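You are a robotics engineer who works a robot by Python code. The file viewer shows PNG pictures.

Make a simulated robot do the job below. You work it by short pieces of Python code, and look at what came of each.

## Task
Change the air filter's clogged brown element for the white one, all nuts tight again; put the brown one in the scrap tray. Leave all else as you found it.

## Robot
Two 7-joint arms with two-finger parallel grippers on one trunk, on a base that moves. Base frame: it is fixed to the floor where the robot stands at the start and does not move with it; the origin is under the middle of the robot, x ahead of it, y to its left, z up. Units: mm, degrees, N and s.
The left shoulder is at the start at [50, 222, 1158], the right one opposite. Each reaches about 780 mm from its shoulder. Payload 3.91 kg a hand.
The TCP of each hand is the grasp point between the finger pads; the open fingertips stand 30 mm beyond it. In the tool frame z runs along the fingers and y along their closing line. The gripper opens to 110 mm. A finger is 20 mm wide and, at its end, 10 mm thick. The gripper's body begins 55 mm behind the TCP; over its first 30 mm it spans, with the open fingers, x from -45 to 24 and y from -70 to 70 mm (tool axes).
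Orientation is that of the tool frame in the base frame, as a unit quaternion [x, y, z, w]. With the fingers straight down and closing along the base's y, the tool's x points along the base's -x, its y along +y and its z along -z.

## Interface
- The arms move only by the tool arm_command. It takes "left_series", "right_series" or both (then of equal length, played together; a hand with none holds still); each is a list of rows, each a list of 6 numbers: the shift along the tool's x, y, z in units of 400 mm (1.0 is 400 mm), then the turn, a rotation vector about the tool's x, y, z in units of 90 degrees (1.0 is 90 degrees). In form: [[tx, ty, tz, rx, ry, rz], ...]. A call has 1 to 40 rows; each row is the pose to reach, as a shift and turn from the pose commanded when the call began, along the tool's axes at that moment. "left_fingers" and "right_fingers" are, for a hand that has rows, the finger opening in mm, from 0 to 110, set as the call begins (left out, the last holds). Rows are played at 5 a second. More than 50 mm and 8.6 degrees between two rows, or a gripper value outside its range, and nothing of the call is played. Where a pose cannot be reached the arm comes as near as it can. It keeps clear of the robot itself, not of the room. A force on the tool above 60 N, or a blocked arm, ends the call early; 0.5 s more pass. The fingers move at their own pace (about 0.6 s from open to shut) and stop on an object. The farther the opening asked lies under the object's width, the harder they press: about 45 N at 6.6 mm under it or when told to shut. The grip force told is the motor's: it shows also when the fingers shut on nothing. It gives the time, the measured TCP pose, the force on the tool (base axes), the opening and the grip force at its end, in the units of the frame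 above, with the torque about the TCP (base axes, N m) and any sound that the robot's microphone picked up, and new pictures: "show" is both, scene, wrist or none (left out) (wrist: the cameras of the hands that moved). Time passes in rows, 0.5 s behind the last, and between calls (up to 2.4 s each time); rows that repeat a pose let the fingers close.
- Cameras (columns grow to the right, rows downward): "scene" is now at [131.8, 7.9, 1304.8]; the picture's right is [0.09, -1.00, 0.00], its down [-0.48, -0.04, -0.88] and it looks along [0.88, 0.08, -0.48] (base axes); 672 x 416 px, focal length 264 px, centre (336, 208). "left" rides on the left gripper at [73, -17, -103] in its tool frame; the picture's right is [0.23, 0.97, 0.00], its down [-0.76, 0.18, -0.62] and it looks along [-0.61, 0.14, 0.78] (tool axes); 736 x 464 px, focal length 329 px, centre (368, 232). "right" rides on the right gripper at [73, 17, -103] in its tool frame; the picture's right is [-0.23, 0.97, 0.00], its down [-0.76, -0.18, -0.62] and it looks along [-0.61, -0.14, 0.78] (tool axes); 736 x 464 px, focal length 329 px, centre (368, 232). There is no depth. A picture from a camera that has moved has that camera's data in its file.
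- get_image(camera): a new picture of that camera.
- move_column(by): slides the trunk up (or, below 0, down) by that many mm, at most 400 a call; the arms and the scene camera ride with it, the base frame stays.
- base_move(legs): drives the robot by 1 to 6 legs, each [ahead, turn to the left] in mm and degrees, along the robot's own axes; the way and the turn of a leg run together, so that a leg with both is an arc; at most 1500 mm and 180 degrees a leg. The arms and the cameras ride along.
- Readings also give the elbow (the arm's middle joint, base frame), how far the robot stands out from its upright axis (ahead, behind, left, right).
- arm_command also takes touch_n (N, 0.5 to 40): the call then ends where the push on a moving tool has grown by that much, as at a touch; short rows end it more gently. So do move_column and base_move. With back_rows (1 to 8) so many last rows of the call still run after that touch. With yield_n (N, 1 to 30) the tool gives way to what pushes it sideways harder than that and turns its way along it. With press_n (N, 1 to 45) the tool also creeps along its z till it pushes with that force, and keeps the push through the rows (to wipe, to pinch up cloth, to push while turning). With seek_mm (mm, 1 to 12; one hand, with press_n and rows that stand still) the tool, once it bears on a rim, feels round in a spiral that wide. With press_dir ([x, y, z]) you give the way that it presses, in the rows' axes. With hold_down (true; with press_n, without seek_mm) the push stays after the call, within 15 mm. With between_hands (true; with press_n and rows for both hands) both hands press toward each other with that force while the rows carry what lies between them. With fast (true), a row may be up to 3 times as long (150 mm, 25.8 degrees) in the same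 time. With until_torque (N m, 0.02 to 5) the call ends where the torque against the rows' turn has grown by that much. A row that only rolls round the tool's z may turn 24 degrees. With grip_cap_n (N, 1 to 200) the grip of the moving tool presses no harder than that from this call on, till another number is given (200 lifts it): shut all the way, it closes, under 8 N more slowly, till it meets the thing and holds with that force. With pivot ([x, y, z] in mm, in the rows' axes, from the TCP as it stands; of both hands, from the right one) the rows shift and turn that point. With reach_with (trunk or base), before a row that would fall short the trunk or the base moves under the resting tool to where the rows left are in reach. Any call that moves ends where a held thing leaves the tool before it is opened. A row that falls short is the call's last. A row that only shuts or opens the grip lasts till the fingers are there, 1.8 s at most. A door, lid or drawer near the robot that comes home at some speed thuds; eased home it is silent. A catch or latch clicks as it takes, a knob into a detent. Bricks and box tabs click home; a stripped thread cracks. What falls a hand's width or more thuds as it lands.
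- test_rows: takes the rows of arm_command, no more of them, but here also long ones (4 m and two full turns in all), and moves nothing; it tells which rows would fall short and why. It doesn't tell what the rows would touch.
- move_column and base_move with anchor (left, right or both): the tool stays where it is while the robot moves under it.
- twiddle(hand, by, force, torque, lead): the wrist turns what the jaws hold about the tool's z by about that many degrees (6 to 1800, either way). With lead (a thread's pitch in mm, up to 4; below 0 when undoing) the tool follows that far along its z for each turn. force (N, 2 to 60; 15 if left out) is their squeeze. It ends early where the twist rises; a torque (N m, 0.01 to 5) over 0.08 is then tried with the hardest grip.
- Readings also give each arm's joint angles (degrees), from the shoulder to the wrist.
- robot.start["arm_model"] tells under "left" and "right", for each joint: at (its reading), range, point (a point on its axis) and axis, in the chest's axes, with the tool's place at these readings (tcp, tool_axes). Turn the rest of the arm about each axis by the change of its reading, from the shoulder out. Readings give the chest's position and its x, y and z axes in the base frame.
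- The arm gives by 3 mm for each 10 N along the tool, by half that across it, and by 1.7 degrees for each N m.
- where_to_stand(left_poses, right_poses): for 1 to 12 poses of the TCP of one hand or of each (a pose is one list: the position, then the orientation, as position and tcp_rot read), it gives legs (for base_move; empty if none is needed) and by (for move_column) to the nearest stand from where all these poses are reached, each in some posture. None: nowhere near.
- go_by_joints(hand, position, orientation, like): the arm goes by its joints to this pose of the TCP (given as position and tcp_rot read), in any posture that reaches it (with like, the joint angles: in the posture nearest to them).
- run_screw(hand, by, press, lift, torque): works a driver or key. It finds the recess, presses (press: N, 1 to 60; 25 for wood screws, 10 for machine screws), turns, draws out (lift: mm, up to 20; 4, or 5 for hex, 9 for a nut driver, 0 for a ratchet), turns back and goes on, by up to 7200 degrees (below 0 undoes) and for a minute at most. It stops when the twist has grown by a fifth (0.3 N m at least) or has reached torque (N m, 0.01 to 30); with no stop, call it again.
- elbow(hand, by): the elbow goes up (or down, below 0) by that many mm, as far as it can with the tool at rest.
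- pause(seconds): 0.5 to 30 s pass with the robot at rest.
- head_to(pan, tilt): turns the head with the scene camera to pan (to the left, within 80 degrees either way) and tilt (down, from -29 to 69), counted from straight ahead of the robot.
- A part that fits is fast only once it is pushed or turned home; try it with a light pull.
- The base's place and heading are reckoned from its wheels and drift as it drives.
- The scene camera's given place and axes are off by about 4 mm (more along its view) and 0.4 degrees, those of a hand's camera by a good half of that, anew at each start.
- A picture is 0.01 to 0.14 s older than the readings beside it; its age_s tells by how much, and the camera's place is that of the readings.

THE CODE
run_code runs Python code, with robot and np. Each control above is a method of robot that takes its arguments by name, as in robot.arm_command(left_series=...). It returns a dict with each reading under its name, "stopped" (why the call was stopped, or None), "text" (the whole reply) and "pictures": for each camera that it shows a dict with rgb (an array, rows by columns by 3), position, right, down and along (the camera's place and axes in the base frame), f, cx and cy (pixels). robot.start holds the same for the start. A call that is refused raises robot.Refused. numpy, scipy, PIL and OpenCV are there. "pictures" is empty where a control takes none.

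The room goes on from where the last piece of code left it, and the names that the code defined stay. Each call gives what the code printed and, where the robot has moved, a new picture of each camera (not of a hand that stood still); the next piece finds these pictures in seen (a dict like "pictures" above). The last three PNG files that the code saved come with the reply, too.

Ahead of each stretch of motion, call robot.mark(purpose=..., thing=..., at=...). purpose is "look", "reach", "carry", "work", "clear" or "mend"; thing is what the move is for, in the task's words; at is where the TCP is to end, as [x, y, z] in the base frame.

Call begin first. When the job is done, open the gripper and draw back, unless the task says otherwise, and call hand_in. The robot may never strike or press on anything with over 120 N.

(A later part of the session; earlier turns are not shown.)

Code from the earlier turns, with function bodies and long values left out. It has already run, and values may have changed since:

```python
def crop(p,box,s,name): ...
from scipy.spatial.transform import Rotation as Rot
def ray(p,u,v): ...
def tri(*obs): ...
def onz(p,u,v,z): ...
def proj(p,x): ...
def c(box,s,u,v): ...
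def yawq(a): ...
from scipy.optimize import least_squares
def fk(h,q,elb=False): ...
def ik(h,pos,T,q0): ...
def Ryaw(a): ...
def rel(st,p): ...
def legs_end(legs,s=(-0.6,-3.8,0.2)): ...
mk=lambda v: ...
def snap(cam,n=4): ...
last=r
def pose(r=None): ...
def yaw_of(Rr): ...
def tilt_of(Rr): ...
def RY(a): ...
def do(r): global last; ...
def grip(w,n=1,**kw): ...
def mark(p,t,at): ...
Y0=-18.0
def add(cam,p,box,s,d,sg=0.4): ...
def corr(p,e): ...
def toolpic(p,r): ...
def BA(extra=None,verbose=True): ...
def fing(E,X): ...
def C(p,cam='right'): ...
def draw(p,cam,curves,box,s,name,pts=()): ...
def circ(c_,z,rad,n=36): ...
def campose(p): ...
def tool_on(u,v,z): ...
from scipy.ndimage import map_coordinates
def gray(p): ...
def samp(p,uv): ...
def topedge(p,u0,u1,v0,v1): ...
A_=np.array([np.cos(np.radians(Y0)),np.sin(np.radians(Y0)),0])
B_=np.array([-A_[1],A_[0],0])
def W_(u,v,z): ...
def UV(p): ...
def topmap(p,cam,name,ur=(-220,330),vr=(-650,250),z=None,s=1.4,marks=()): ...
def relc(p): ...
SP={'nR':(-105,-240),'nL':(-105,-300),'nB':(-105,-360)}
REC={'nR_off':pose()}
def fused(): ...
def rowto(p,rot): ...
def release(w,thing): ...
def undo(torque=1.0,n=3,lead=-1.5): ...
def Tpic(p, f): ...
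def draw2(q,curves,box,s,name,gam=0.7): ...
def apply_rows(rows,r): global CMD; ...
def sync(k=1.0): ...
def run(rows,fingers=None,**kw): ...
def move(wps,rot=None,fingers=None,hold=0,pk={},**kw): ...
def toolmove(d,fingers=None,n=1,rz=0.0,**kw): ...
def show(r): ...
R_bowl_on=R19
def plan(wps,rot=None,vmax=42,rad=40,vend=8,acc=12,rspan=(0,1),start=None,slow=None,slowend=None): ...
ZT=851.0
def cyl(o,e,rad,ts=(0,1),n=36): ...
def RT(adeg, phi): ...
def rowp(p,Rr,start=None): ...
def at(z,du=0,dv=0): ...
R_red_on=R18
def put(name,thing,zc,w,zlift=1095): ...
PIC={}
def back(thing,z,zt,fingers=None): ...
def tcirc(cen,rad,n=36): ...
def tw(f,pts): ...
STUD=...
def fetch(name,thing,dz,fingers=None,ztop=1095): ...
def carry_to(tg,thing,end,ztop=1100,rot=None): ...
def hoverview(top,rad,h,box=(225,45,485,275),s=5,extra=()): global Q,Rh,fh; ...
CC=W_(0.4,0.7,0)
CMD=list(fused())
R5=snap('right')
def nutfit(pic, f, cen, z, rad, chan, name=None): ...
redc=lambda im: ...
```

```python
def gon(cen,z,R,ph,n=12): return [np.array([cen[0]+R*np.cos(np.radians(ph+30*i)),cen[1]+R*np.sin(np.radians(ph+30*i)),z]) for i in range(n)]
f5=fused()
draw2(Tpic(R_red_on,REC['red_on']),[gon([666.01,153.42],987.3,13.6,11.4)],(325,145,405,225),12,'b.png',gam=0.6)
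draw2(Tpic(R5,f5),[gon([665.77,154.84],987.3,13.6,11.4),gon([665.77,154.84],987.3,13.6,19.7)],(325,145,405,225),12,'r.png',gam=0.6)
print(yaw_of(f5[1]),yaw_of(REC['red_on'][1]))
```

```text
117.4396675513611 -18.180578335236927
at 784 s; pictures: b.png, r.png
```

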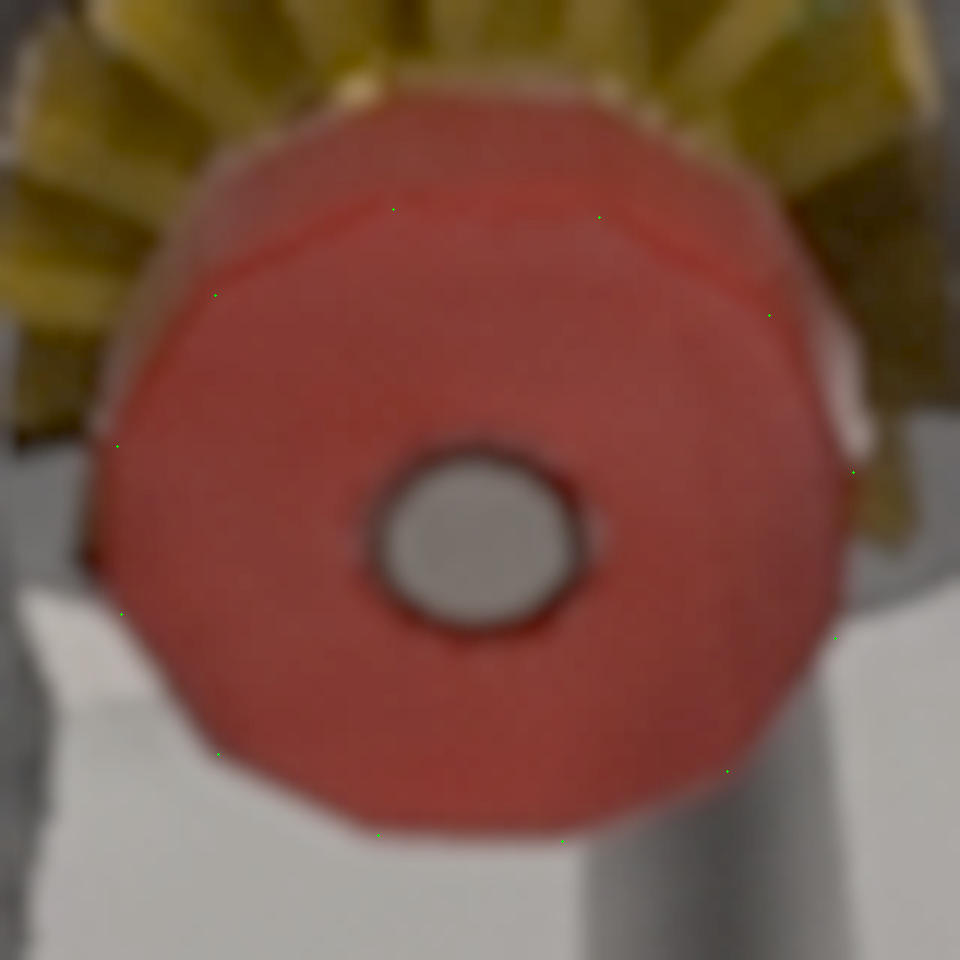

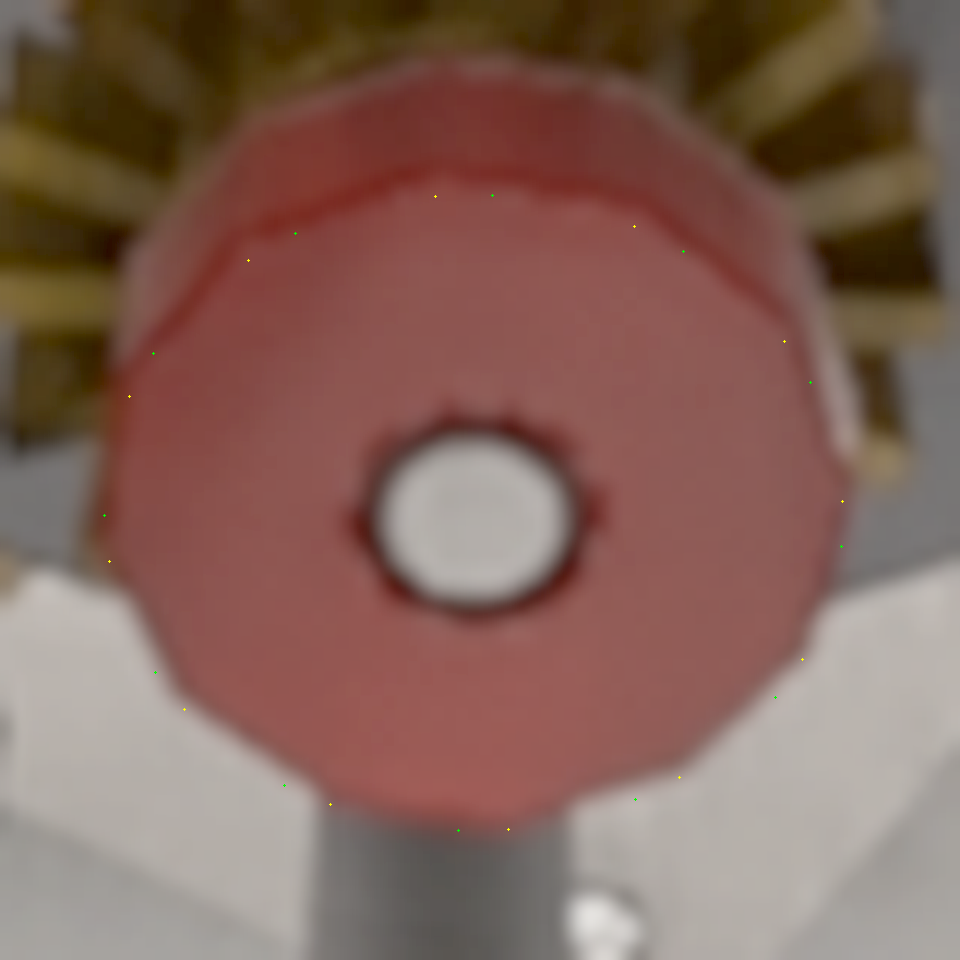

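```python
mark('work','red nut',CMD[0])
grip(15)
r=run([[0,0,0,0,0,2.0*(i+1)/90] for i in range(15)],until_torque=0.6)
print(last['text'][-400:])
R6=snap('right');f6=fused()
draw2(Tpic(R6,f6),[gon([665.77,154.84],987.3,13.6,19.7)],(325,145,405,225),12,'r.png',gam=0.6)
```

```text
t 784.5 pos [ 666.1  154.6 1008.6] F [0.4, 0.6, 0.0] T [-0.09, 0.07, -0.02] w 25.1 g 45.5 q7 132.0 chest [255.6, 225.2, 1159.4]
   > right_mean force: [0.04, -0.06, 0.15]
t 788.7 pos [ 666.2  154.7 1008.5] F [-1.2, 0.7, 0.5] T [0.01, -0.04, 0.0] w 25.1 g 45.3 q7 145.1 chest [255.5, 225.3, 1159.4]
   > stopped in row 8 (right hand): the torque grew by the amount asked; the commanded pose is now the measured one
   fused [ 665.08  155.08 1009.26] uv [-0.19  1.18] yaw 104.31 [-0.1   0.24] | fused-cmd [-0.64  0.53  0.27] -13.13
 z of: [20.0, -310.0]
trunk travel left (down, up): [-403.0, 80.0]
robot x, y, heading: [256.4, 226.0, -9.5]
stands out: [477.0, 293.0, 502.0, 333.0]
chest position: [255.5, 225.3, 1159.4]
chest axes: [[0.9854, -0.17, 0.0], [0.17, 0.9854, 0.0], [0.0, 0.0, 1.0]]
head pan, tilt: [4.9, 50.0]
stopped in row 8 (right hand): the torque grew by the amount asked; the commanded pose is now the measured one
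at 789 s; pictures: scene, right, r.png
```

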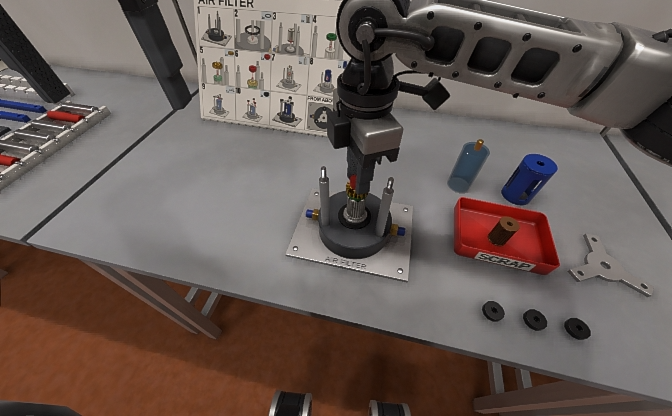

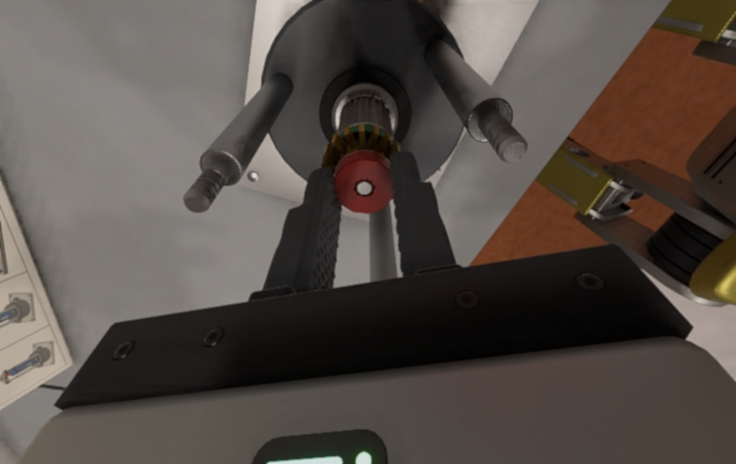

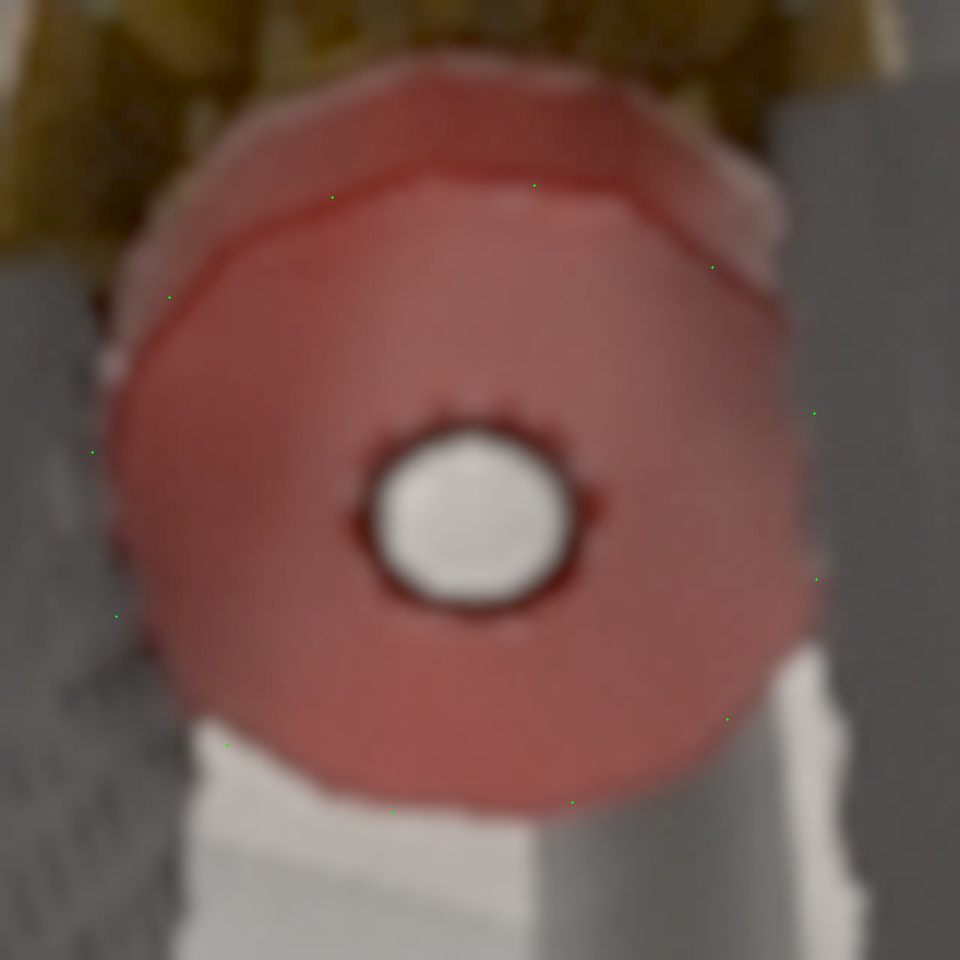

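```python
from scipy.ndimage import gaussian_filter
def nutheight(pic,f,cen,z,R,ph,chan,arcs=(-70,70),verbose=False):
    Qn=Tpic(pic,f);im=np.asarray(pic['rgb'],float);g=chan(im)
    vd=np.array(cen[:2])-Qn['position'][:2];D=np.linalg.norm(vd);vd/=D;a0=np.arctan2(vd[1],vd[0])
    def edge(a,r0,r1,c_):
        rs=np.arange(r0,r1,0.03);uv=np.array([proj(Qn,[c_[0]+r_*np.cos(a),c_[1]+r_*np.sin(a),z]) for r_ in rs])
        v=map_coordinates(g,[uv[:,1]-.5,uv[:,0]-.5],order=3);lo,hi=v[:10].mean(),v[-10:].mean()
        return r0+np.clip((v-hi)/(lo-hi),0,1).sum()*0.03
    c_=np.array(cen[:2],float)
    for it in range(2):
        an=np.radians(np.arange(0,360,10));E=np.array([edge(a,2.0,6.5,c_) for a in an])
        c_=c_+2*np.array([(E*np.cos(an)).mean(),(E*np.sin(an)).mean()])
    ang=a0+np.radians(np.arange(arcs[0],arcs[1],2.));E=np.array([edge(a,R-2.2,R+1.8,c_) for a in ang])
    def mod(x): return x[0]*np.cos(np.pi/12)/np.cos(((ang-x[1])%(np.pi/6))-np.pi/12)+x[2]*np.cos(ang-a0)+x[3]*np.sin(ang-a0)
    out=[]
    for fix in (False,True):
        s=least_squares(lambda x:np.r_[mod(x)-E,(x[0]-R)*(100 if fix else 0)],[R,np.radians(ph),0,0],loss='soft_l1',f_scale=0.08)
        out.append((round(s.x[0],2),round(np.degrees(s.x[1])%30,1),'fwd %.2f side %.2f dz %.2f'%(s.x[2],s.x[3],s.x[2]*(Qn['position'][2]-z)/D)))
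    return out
rr=lambda im:(im[...,0]-im[...,1])
print(nutheight(R_red_on,REC['red_on'],[666,153.4],987.3,13.5,11.4,rr))
print(nutheight(R5,f5,[665.8,154.8],987.3,13.5,19.7,rr))
print(nutheight(R6,f6,[665.8,154.8],987.3,13.5,5,rr,(-45,45)))
```

```text
[(np.float64(13.74), np.float64(11.5), 'fwd 0.02 side 0.26 dz 0.04'), (np.float64(13.5), np.float64(11.5), 'fwd 0.31 side 0.23 dz 0.51')]
[(np.float64(13.22), np.float64(20.2), 'fwd 0.62 side 0.04 dz 1.01'), (np.float64(13.5), np.float64(20.7), 'fwd 0.22 side 0.04 dz 0.36')]
[(np.float64(14.12), np.float64(10.1), 'fwd -0.34 side 0.55 dz -0.57'), (np.float64(13.5), np.float64(10.0), 'fwd 0.32 side 0.51 dz 0.52')]
at 789 s; pictures: none, as the robot has not moved
```

```python
def plan_unwind(wps,yaw,q7=None,**pk):
    # like plan, but rolls the way that brings the last joint back to about -93 at yaw -18
    p0,R0=CMD;q7=last['right_joint angles'][6]
    d=(yaw-yaw_of(R0)+180)%360-180
    want=(q7+93)+(yaw+18)
    d+=360*round((want-d)/360)
    rs=pk.pop('rspan',(0,1))
    L=sum(np.linalg.norm(np.array(b)-np.array(a)) for a,b in zip([p0]+list(wps[:-1]),wps))*0.88
    vm=min(pk.pop('vmax',42),8.0*L*(rs[1]-rs[0])/max(abs(d),1))
    rows=np.array(plan(wps,None,start=(p0,R0),vmax=vm,**pk))
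    s=np.cumsum(np.linalg.norm(np.diff(np.vstack([np.zeros(3),rows[:,:3]]),axis=0),axis=1));fr=np.clip((s/s[-1]-rs[0])/(rs[1]-rs[0]),0,1)
    Rend=Rot.from_euler('z',d,degrees=True)*R0;fix=(RY(yaw)*Rend.inv()).as_rotvec()
    for i,f in enumerate(fr):
        Ri=Rot.from_rotvec(fix*f)*Rot.from_euler('z',d*f,degrees=True)*R0
        rows[i,3:]=np.degrees((R0.inv()*Ri).as_rotvec())/90
    return rows.tolist(),d
release(40,'red nut');CMD=list(fused())
bp=W_(*SP['bowl'],0);p0=CMD[0].copy()
rows,d=plan_unwind([[p0[0],p0[1],1090],[bp[0],bp[1],1080],[bp[0],bp[1],1010]],Y0,rad=[28,60],rspan=(0.02,0.97))
print(len(rows),d,robot.test_rows(right_series=rows)['text'])
```

```text
t 789.2 pos [ 666.2  154.6 1008.5] F [0.2, -0.8, -0.4] T [-0.02, 0.0, -0.03] w 39.9 g 0.2 q7 145.1 chest [255.6, 225.2, 1159.4]
   > right_mean force: [0.17, 0.2, -0.04]
34 237.69232620694714 right hand would fall short: row 25, 26, 27, 28, 29, 30, 31, 32, 33, 34 (row 25: joint 3, 7 at its end (1 is at the shoulder); short by 3.0 mm and 98.0 degrees; another posture of the arm reaches the last pose; with reach_with the robot looks for a place from which the rows are in reach)
at 789 s; pictures: scene, right
```

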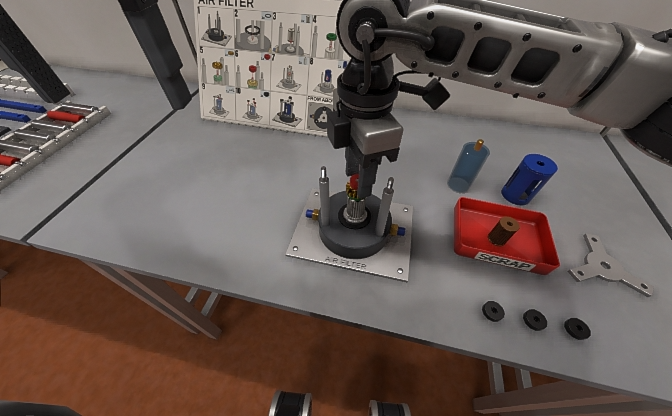

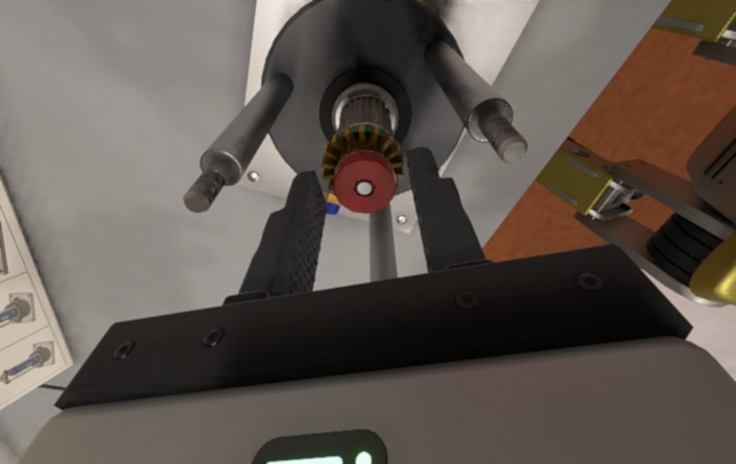

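```python
def unwrap(rows):
    rows=np.array(rows)
    for i in range(1,len(rows)):
        v=rows[i,3:];n=np.linalg.norm(v)
        if n>1e-6:
            alt=v-4*v/n
            if np.linalg.norm(alt-rows[i-1,3:])<np.linalg.norm(v-rows[i-1,3:]): rows[i,3:]=alt
    return rows.tolist()
rows=unwrap(rows);t=robot.test_rows(right_series=rows)['text'];print(t)
assert 'every row' in t
mark('reach','clear bowl',[bp[0],bp[1],946])
run(rows)
Rh=snap('right');fh=fused();Q=Tpic(Rh,fh)
draw2(Q,[circ(bp,950,25,60),circ(bp,969.5,5,20),circ(bp,851,25,60)],(260,20,480,240),5,'r.png')
```

```text
every row is in reach
t 796.4 pos [ 774.6  -99.8 1009.6] F [-0.6, -0.1, 1.1] T [-0.01, -0.04, 0.0] w 39.9 g 0.0 q7 -140.4 chest [256.3, 224.8, 1162.8]
   fused [ 774.3  -100.35 1009.44] uv [ 182.61 -208.  ] yaw -18.00 [-0.17  0.12] | fused-cmd [ 1.73 -1.82 -0.56] 0.00
at 796 s; pictures: scene, right, r.png
```

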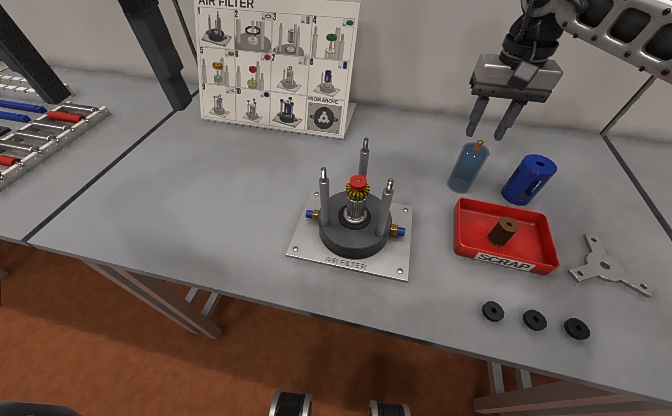

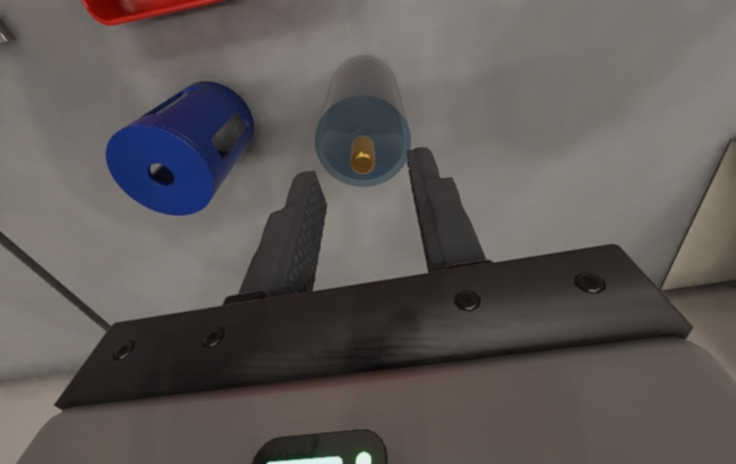

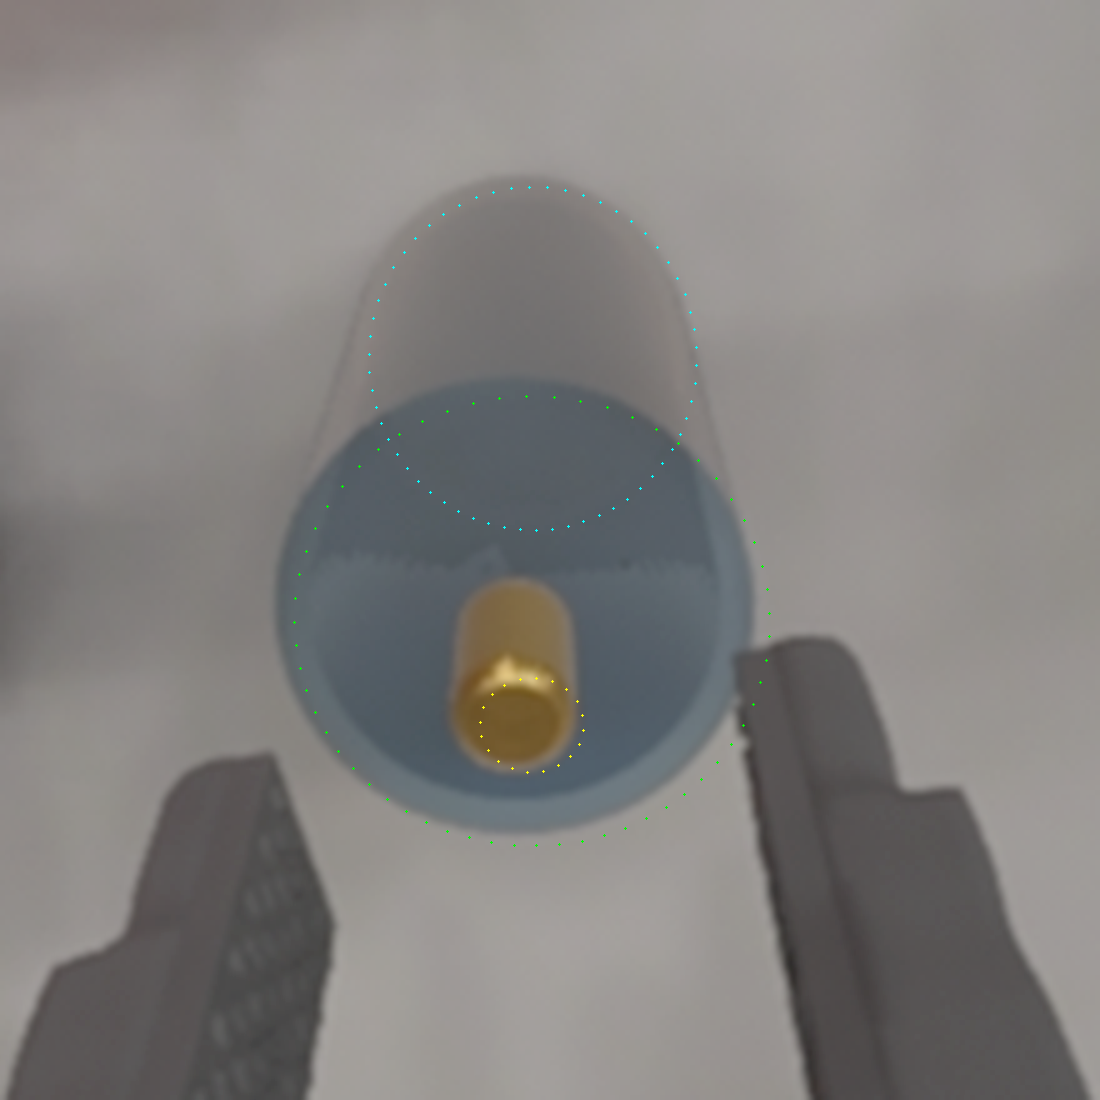

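```python
d0=onz(Q,260+515/5,20+605/5,949.5)-onz(Q,260+532/5,20+621/5,949.5);bq=bp+d0;print(UV(bq))
r=move([[bq[0]-0.7,bq[1]+0.7,985],[bq[0]-0.7,bq[1]+0.7,944]],Y0,fingers=64,pk=dict(vmax=12,vend=3,acc=3,rad=10))
Rh=snap('right');fh=fused();Q=Tpic(Rh,fh)
print(fh[1].inv().apply(np.r_[bq[:2],949.5]-fh[0]))
draw2(Q,[circ(bq,949.5,25,60),circ(bq,969,5,20),circ(bq,851,25,60)],(260,50,480,280),5,'r.png')
```

```text
[ 178.29 -208.13]
t 798.6 pos [770.6 -98.8 943.1] F [-0.1, 0.0, 0.4] T [0.02, -0.01, 0.02] w 64.1 g 0.0 q7 -139.4 chest [256.3, 224.8, 1162.8]
   fused [770.62 -99.19 943.21] uv [ 178.76 -208.04] yaw -18.02 [-0.14  0.14] | fused-cmd [ 1.18 -0.76 -0.79] -0.02
[ 0.5  -0.08 -6.29]
at 799 s; pictures: scene, right, r.png
```

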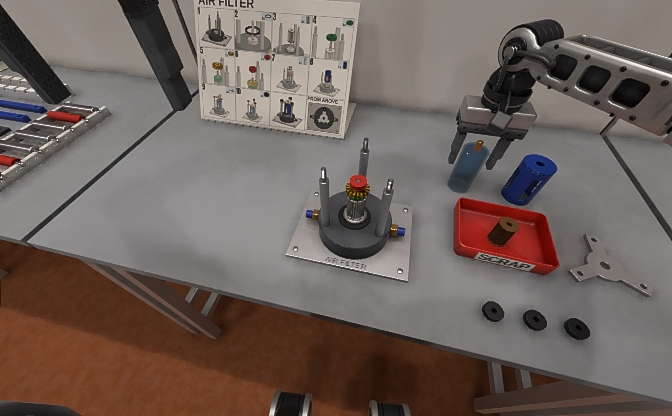

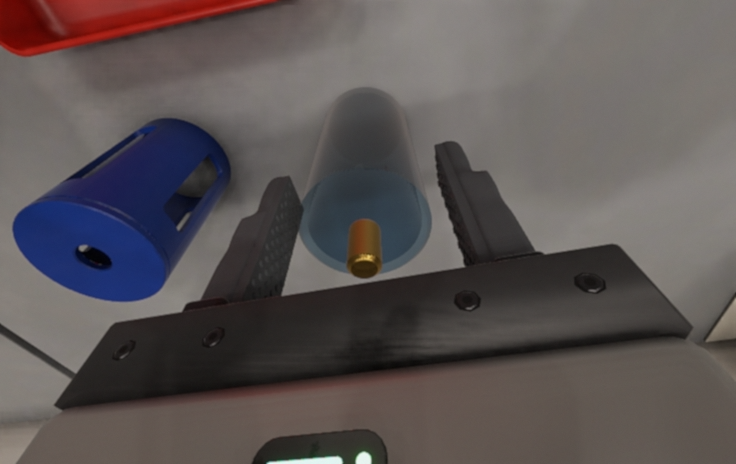

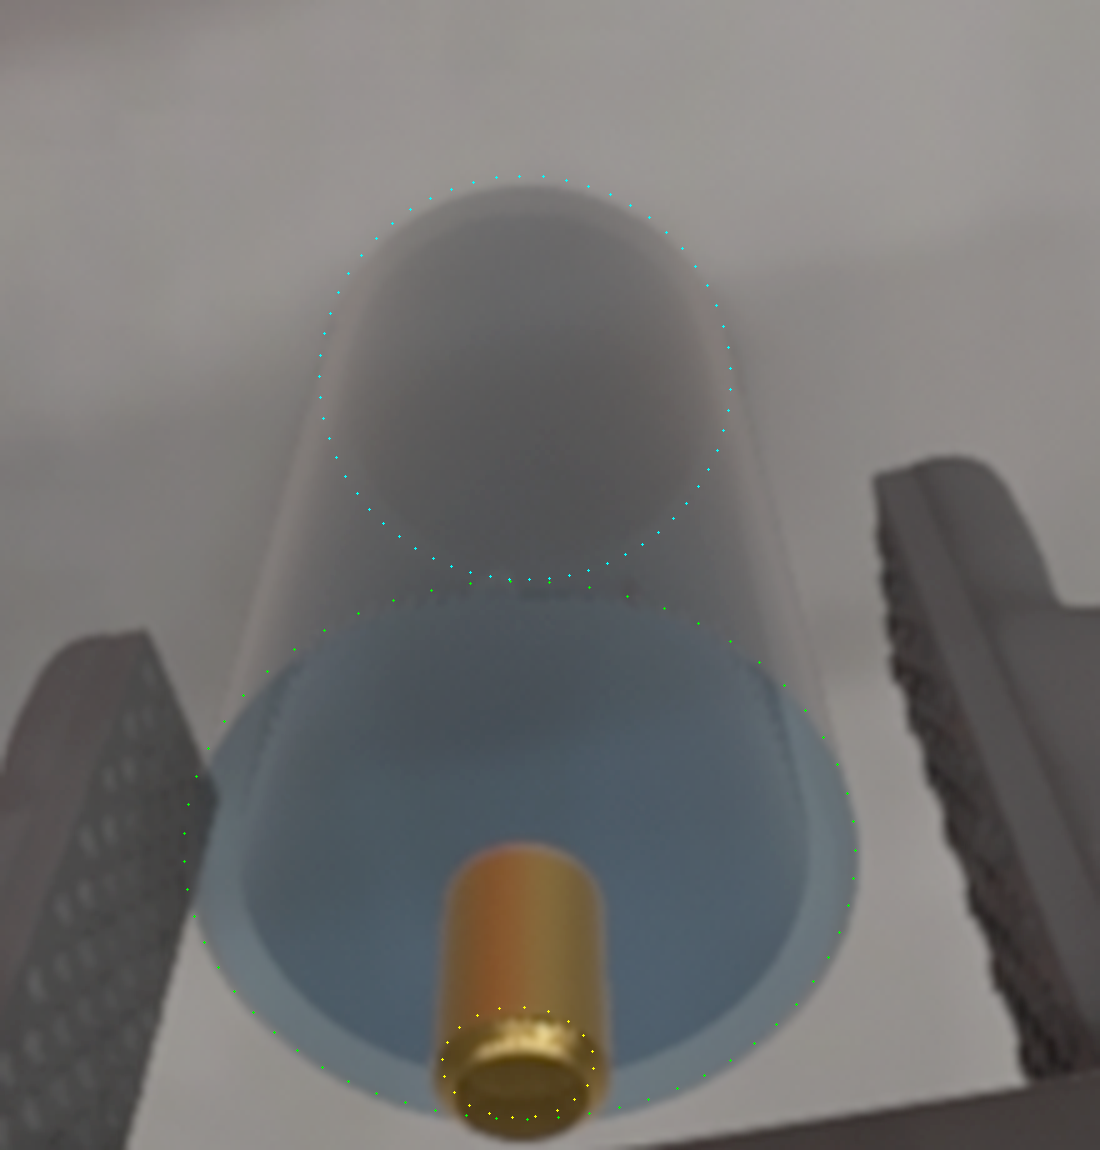

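```python
grip(30)
fp=fused();PIC['bowl_pick']=snap('right');print(fp[0])
bb_=fp[1].inv().apply(np.r_[bq[:2],ZT]-fp[0]);bb_[0]-=0.4;bt_=bb_+fp[1].inv().apply([0,0,98.5]);print(bb_,bt_)
bias=np.array([0.6,-0.9,-0.7])
tg=at(994)-fp[1].apply(bb_)-bias
p0=CMD[0].copy();mark('carry','clear bowl',at(994))
r=move([[p0[0],p0[1],1150],[tg[0],tg[1],1150],tg],None,pk=dict(rad=[100,28],vmax=30,acc=7,slowend=(15,6),slow=(5,8)))
assert not r['stopped']
Rh=snap('right');fh=fused();Q=Tpic(Rh,fh)
draw2(Q,[tw(fh,tcirc(bb_,25)),tw(fh,tcirc(bt_,25)),circ(CC,987.3,13.4,24)]+[circ(v,1028.7,3.3,14) for v in STUD.values()],(235,40,485,280),5,'r.png',gam=0.8)
print('rim centre - rod',UV(fh[0]+fh[1].apply(bb_))-UV(CC))
S12=snap('scene',8);crop(S12,(320,100,400,240),7,'s.png')
```

```text
t 799.1 pos [770.4 -98.9 942.9] F [-0.2, 0.0, -0.2] T [-0.01, -0.04, 0.02] w 50.3 g 45.1 q7 -139.4 chest [256.3, 224.8, 1162.8]
   > right_mean force: [-0.19, 0.0, 0.06]
[770.47 -99.26 943.06]
[-0.25 -0.14 92.06] [-0.04  0.03 -6.44]
t 804.2 pos [ 666.2  154.6 1087.7] F [-0.7, 0.3, -0.2] T [0.01, 0.01, -0.01] w 50.3 g 45.0 q7 -95.9 chest [256.4, 224.6, 1160.8]
   fused [ 665.94  154.49 1087.56] uv [0.81 0.88] yaw -17.99 [-0.12  0.16] | fused-cmd [ 1.1  -0.85  0.79] 0.01
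rim centre - rod [0.39 0.22]
at 804 s; pictures: scene, right, r.png, s.png
```

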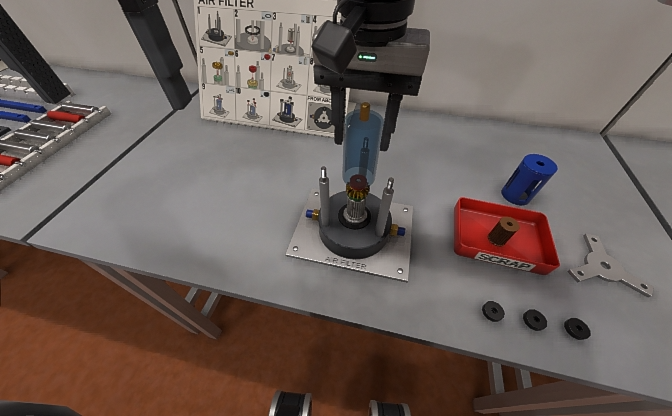

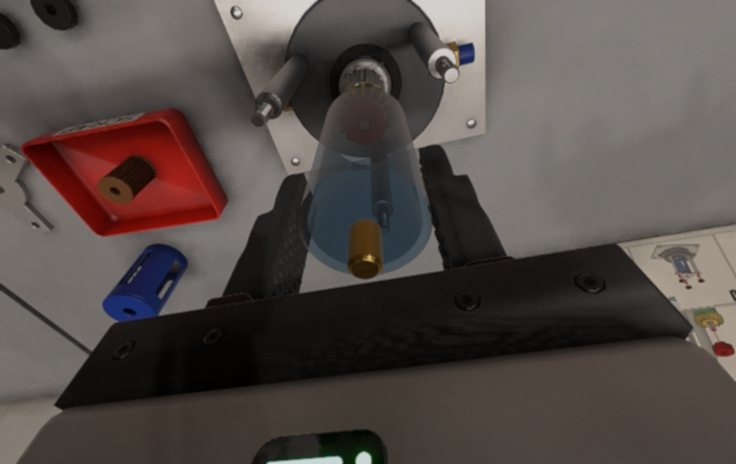

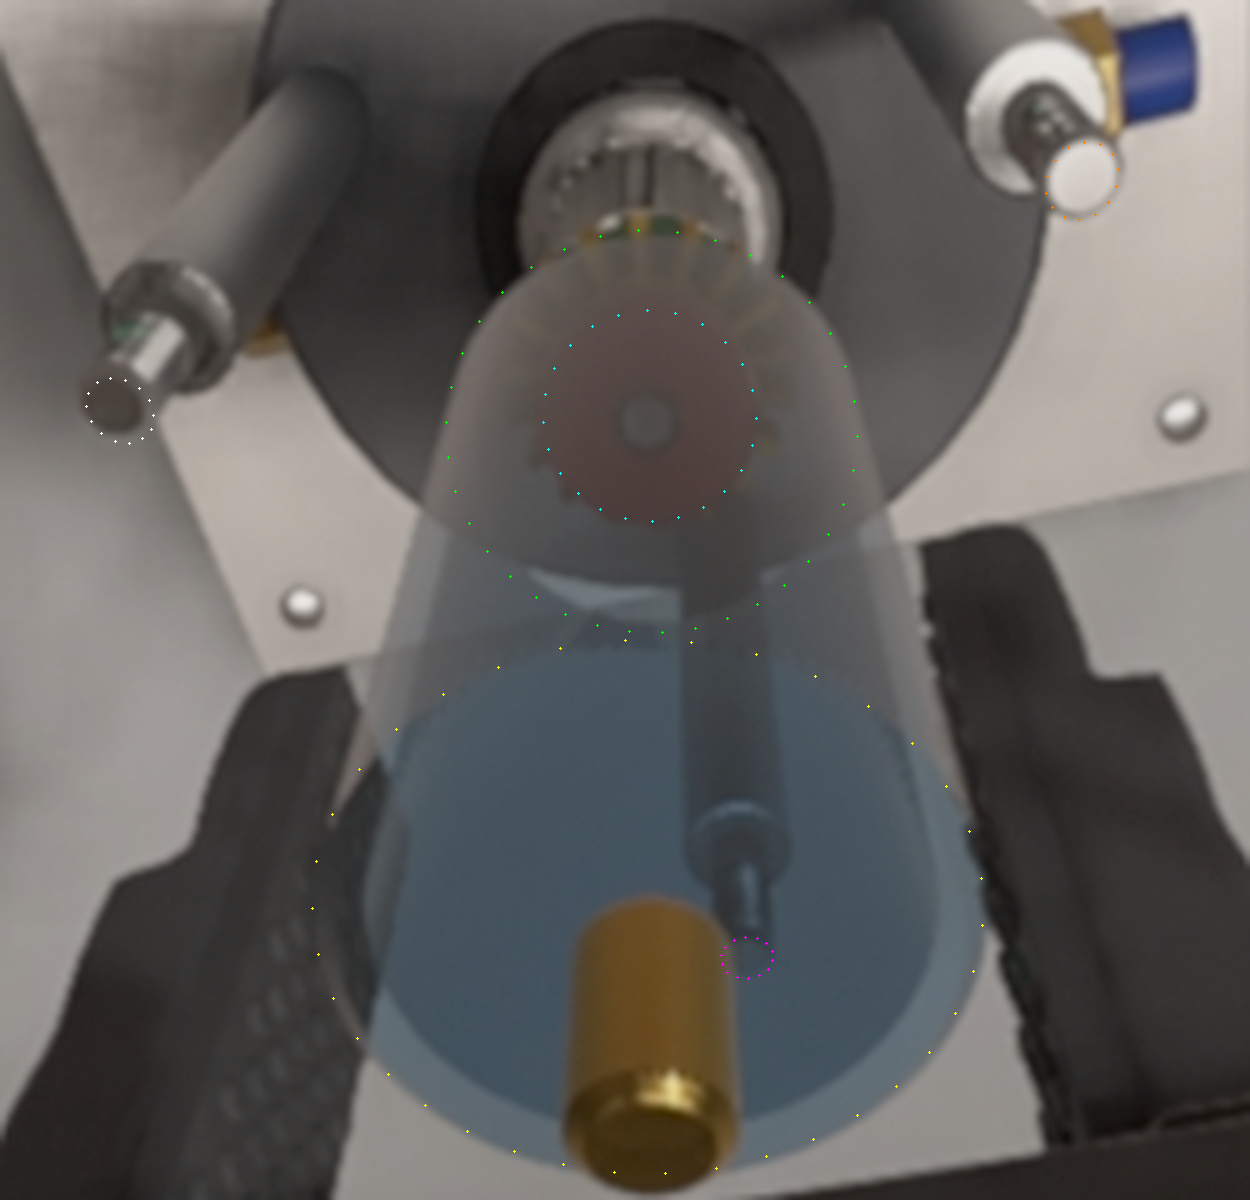

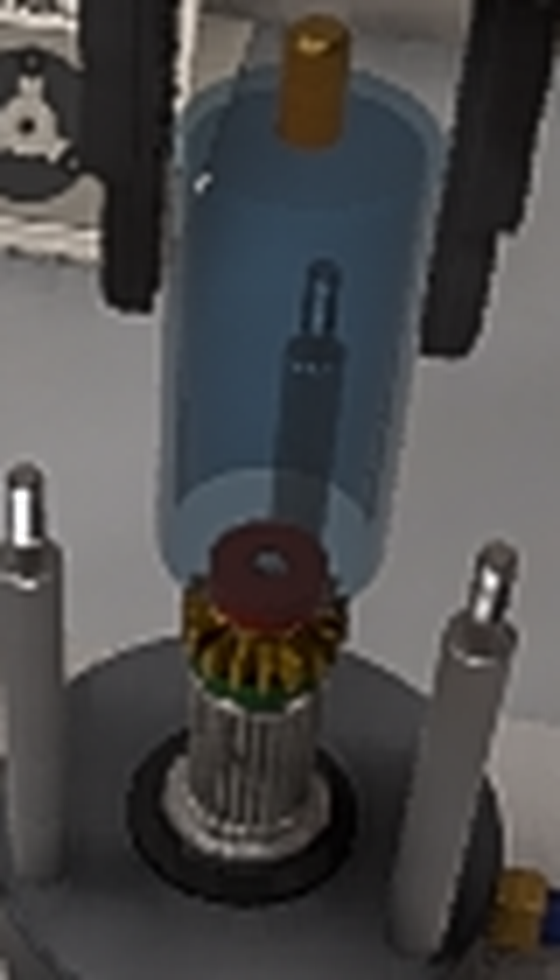

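```python
mark('work','clear bowl',at(994))
p=CMD[0]-A_*0.3-B_*0.1
r=move([[p[0],p[1],989]],None,touch_n=5,pk=dict(vmax=5,vend=2,acc=1))
Rh=snap('right');fh=fused();Q=Tpic(Rh,fh)
cs=[circ(CC,1000.5,25,40),circ(CC,902,25,40),circ(CC,987.3,13.4,24)]
draw2(Q,cs,(270,55,470,285),5,'r.png')
draw2(Tpic(R_bowl_on,REC['bowl_on']),cs,(270,55,470,285),5,'b.png');print(REC['bowl_on'][0])
S12=snap('scene',8);crop(S12,(320,150,400,240),10,'s.png')
```

```text
t 809.4 pos [664.9 153.2 993. ] F [0.6, -0.2, 1.0] T [-0.01, -0.02, -0.01] w 50.3 g 45.0 q7 -93.4 chest [255.9, 225.5, 1160.0]
   > stopped in row 23 (right hand): the force on the tool changed by as much as was asked; the commanded pose now lies on the row's line, as far along as the tool got
   fused [664.58 153.3  992.85] uv [-0.12 -0.67] yaw -18.01 [-0.12  0.09] | fused-cmd [ 0.04 -2.04 -0.  ] -0.01
[664.96 154.55 995.88]
at 809 s; pictures: scene, right, r.png, b.png, s.png
```

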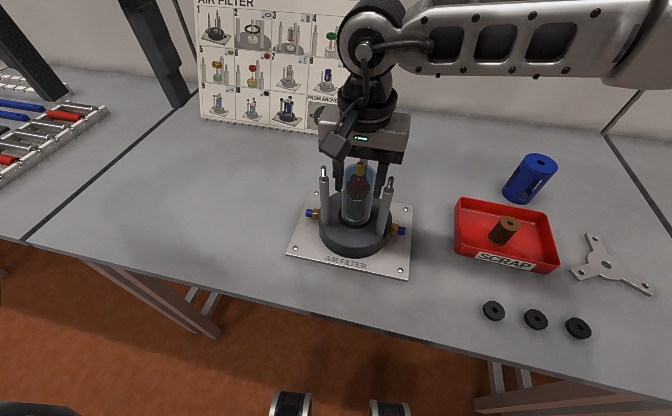

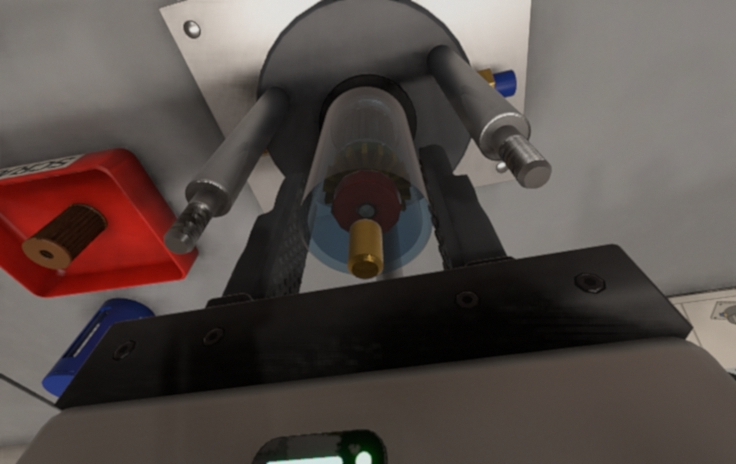

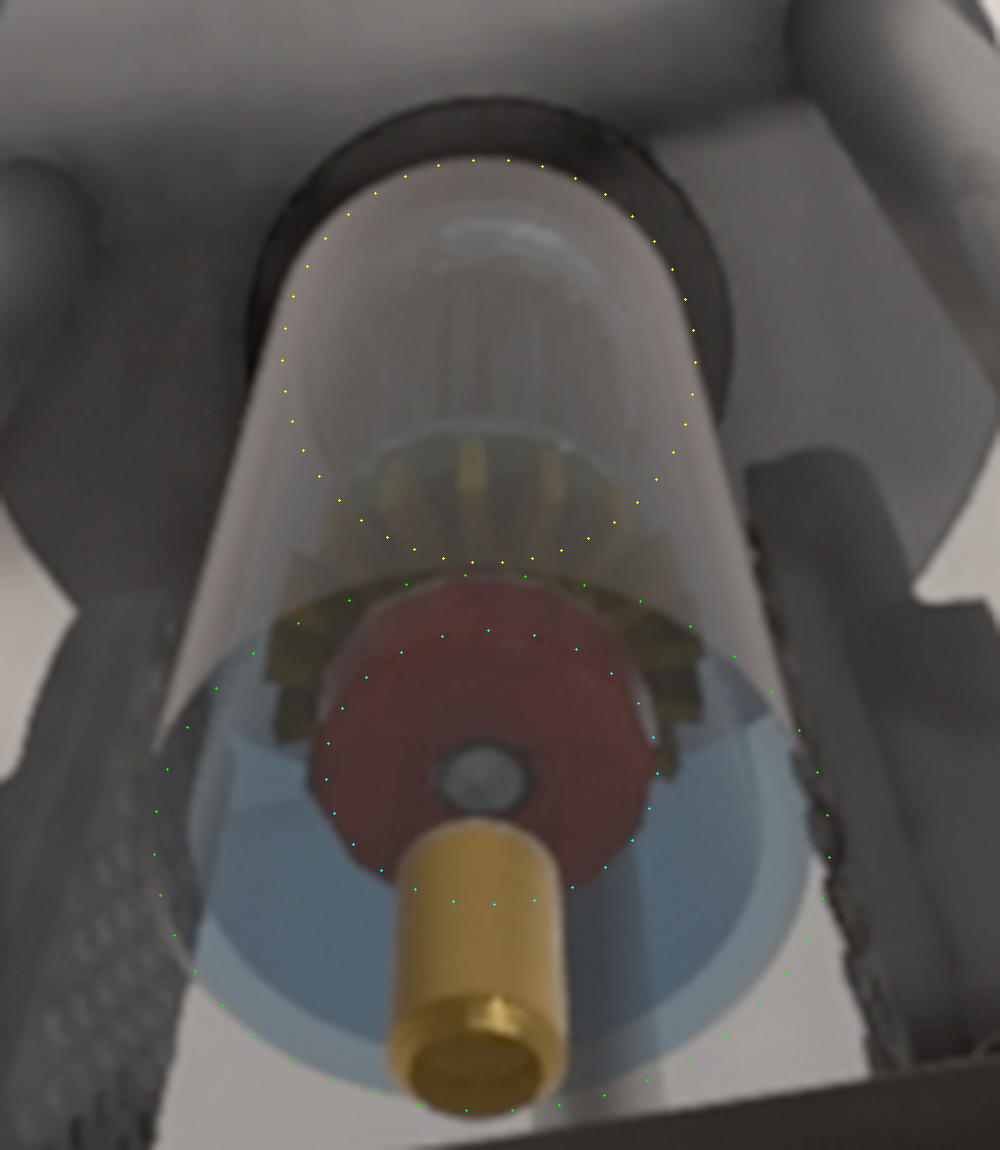

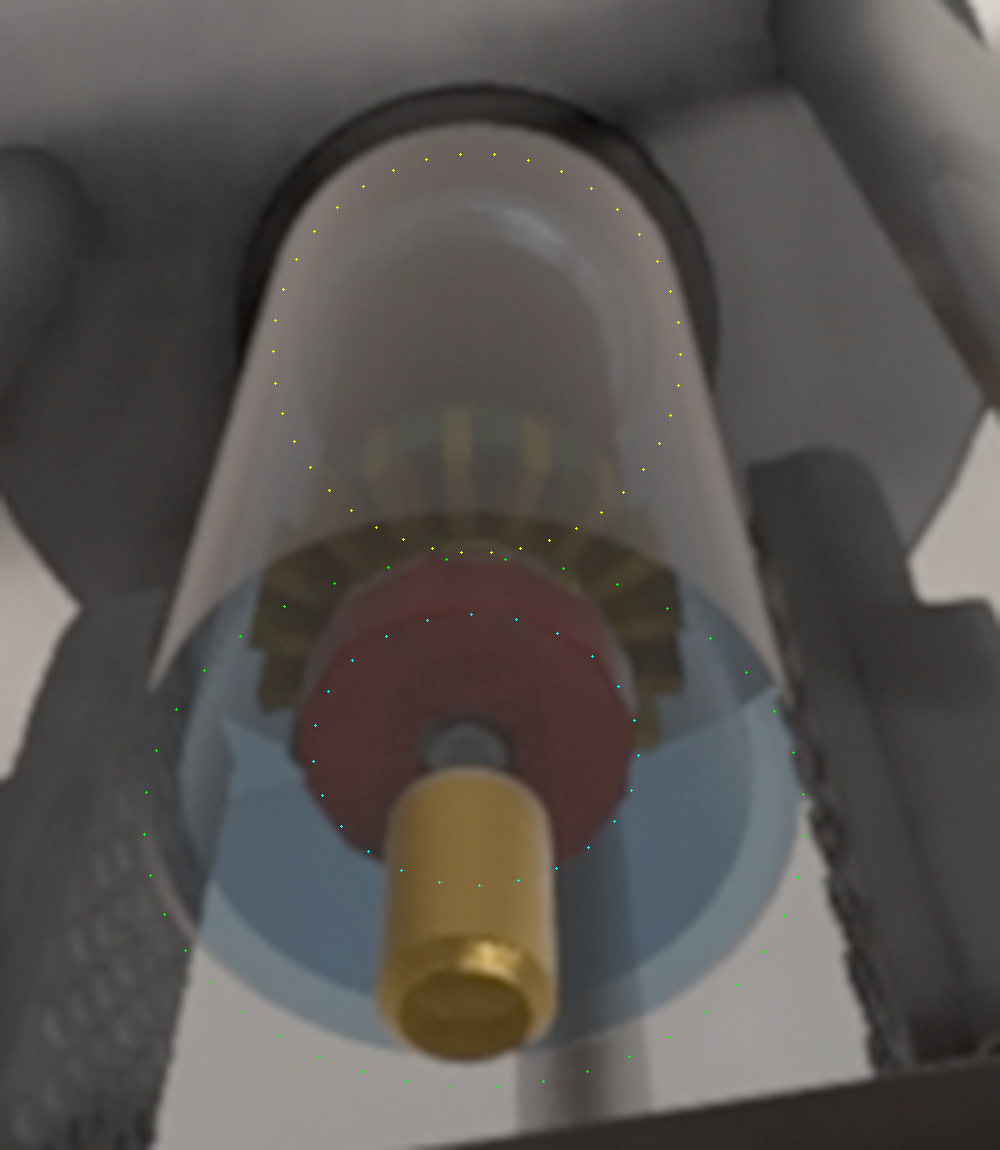

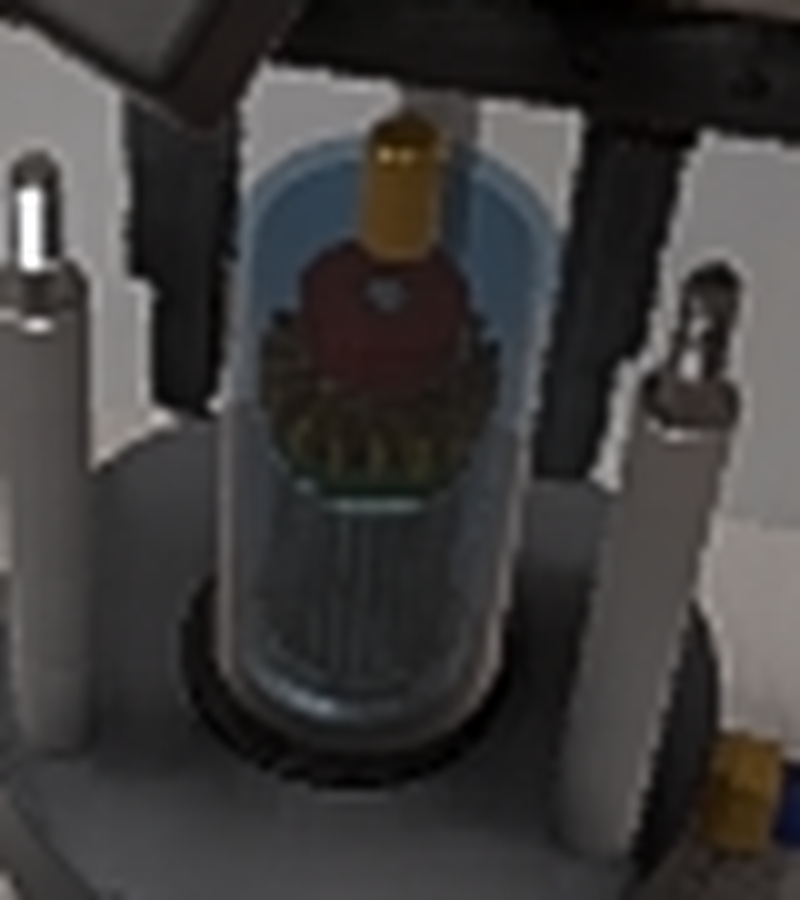

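```python
release(72,'clear bowl')
Rb_=snap('right');fb_=fused();Qb=Tpic(Rb_,fb_)
draw2(Qb,[circ(CC,999.5,25,40),circ(CC,1019.5,5,20),circ(CC,987.3,13.4,24)],(270,55,470,285),5,'b.png')
g=REC['guard_put'][0];p0=CMD[0].copy();mark('reach','blue guard',g)
r=move([[p0[0],p0[1],1095],[g[0],g[1],1070],[g[0],g[1],985]],Y0,pk=dict(rad=[25,70]))
Rh=snap('right');fh=fused();Q=Tpic(Rh,fh)
draw2(Q,[circ(g,942,29,60),circ(g,942,7.5,20),circ(g,851,29,60)],(260,30,480,250),5,'r.png')
```

```text
t 809.9 pos [664.9 153.2 993. ] F [0.4, -0.3, 0.1] T [-0.02, 0.02, 0.04] w 72.5 g 0.1 q7 -93.4 chest [255.9, 225.5, 1160.0]
   > right_mean force: [0.22, -0.05, 0.04]
t 813.6 pos [ 731.7 -209.7  984.8] F [-0.6, 0.7, 0.7] T [0.03, -0.01, -0.01] w 72.5 g 0.0 q7 -151.7 chest [255.8, 225.6, 1159.8]
   fused [ 731.01 -210.01  985.25] uv [ 175.33 -325.67] yaw -17.94 [-0.1   0.13] | fused-cmd [1.89 0.83 0.25] 0.06
at 814 s; pictures: scene, right, b.png, r.png
```

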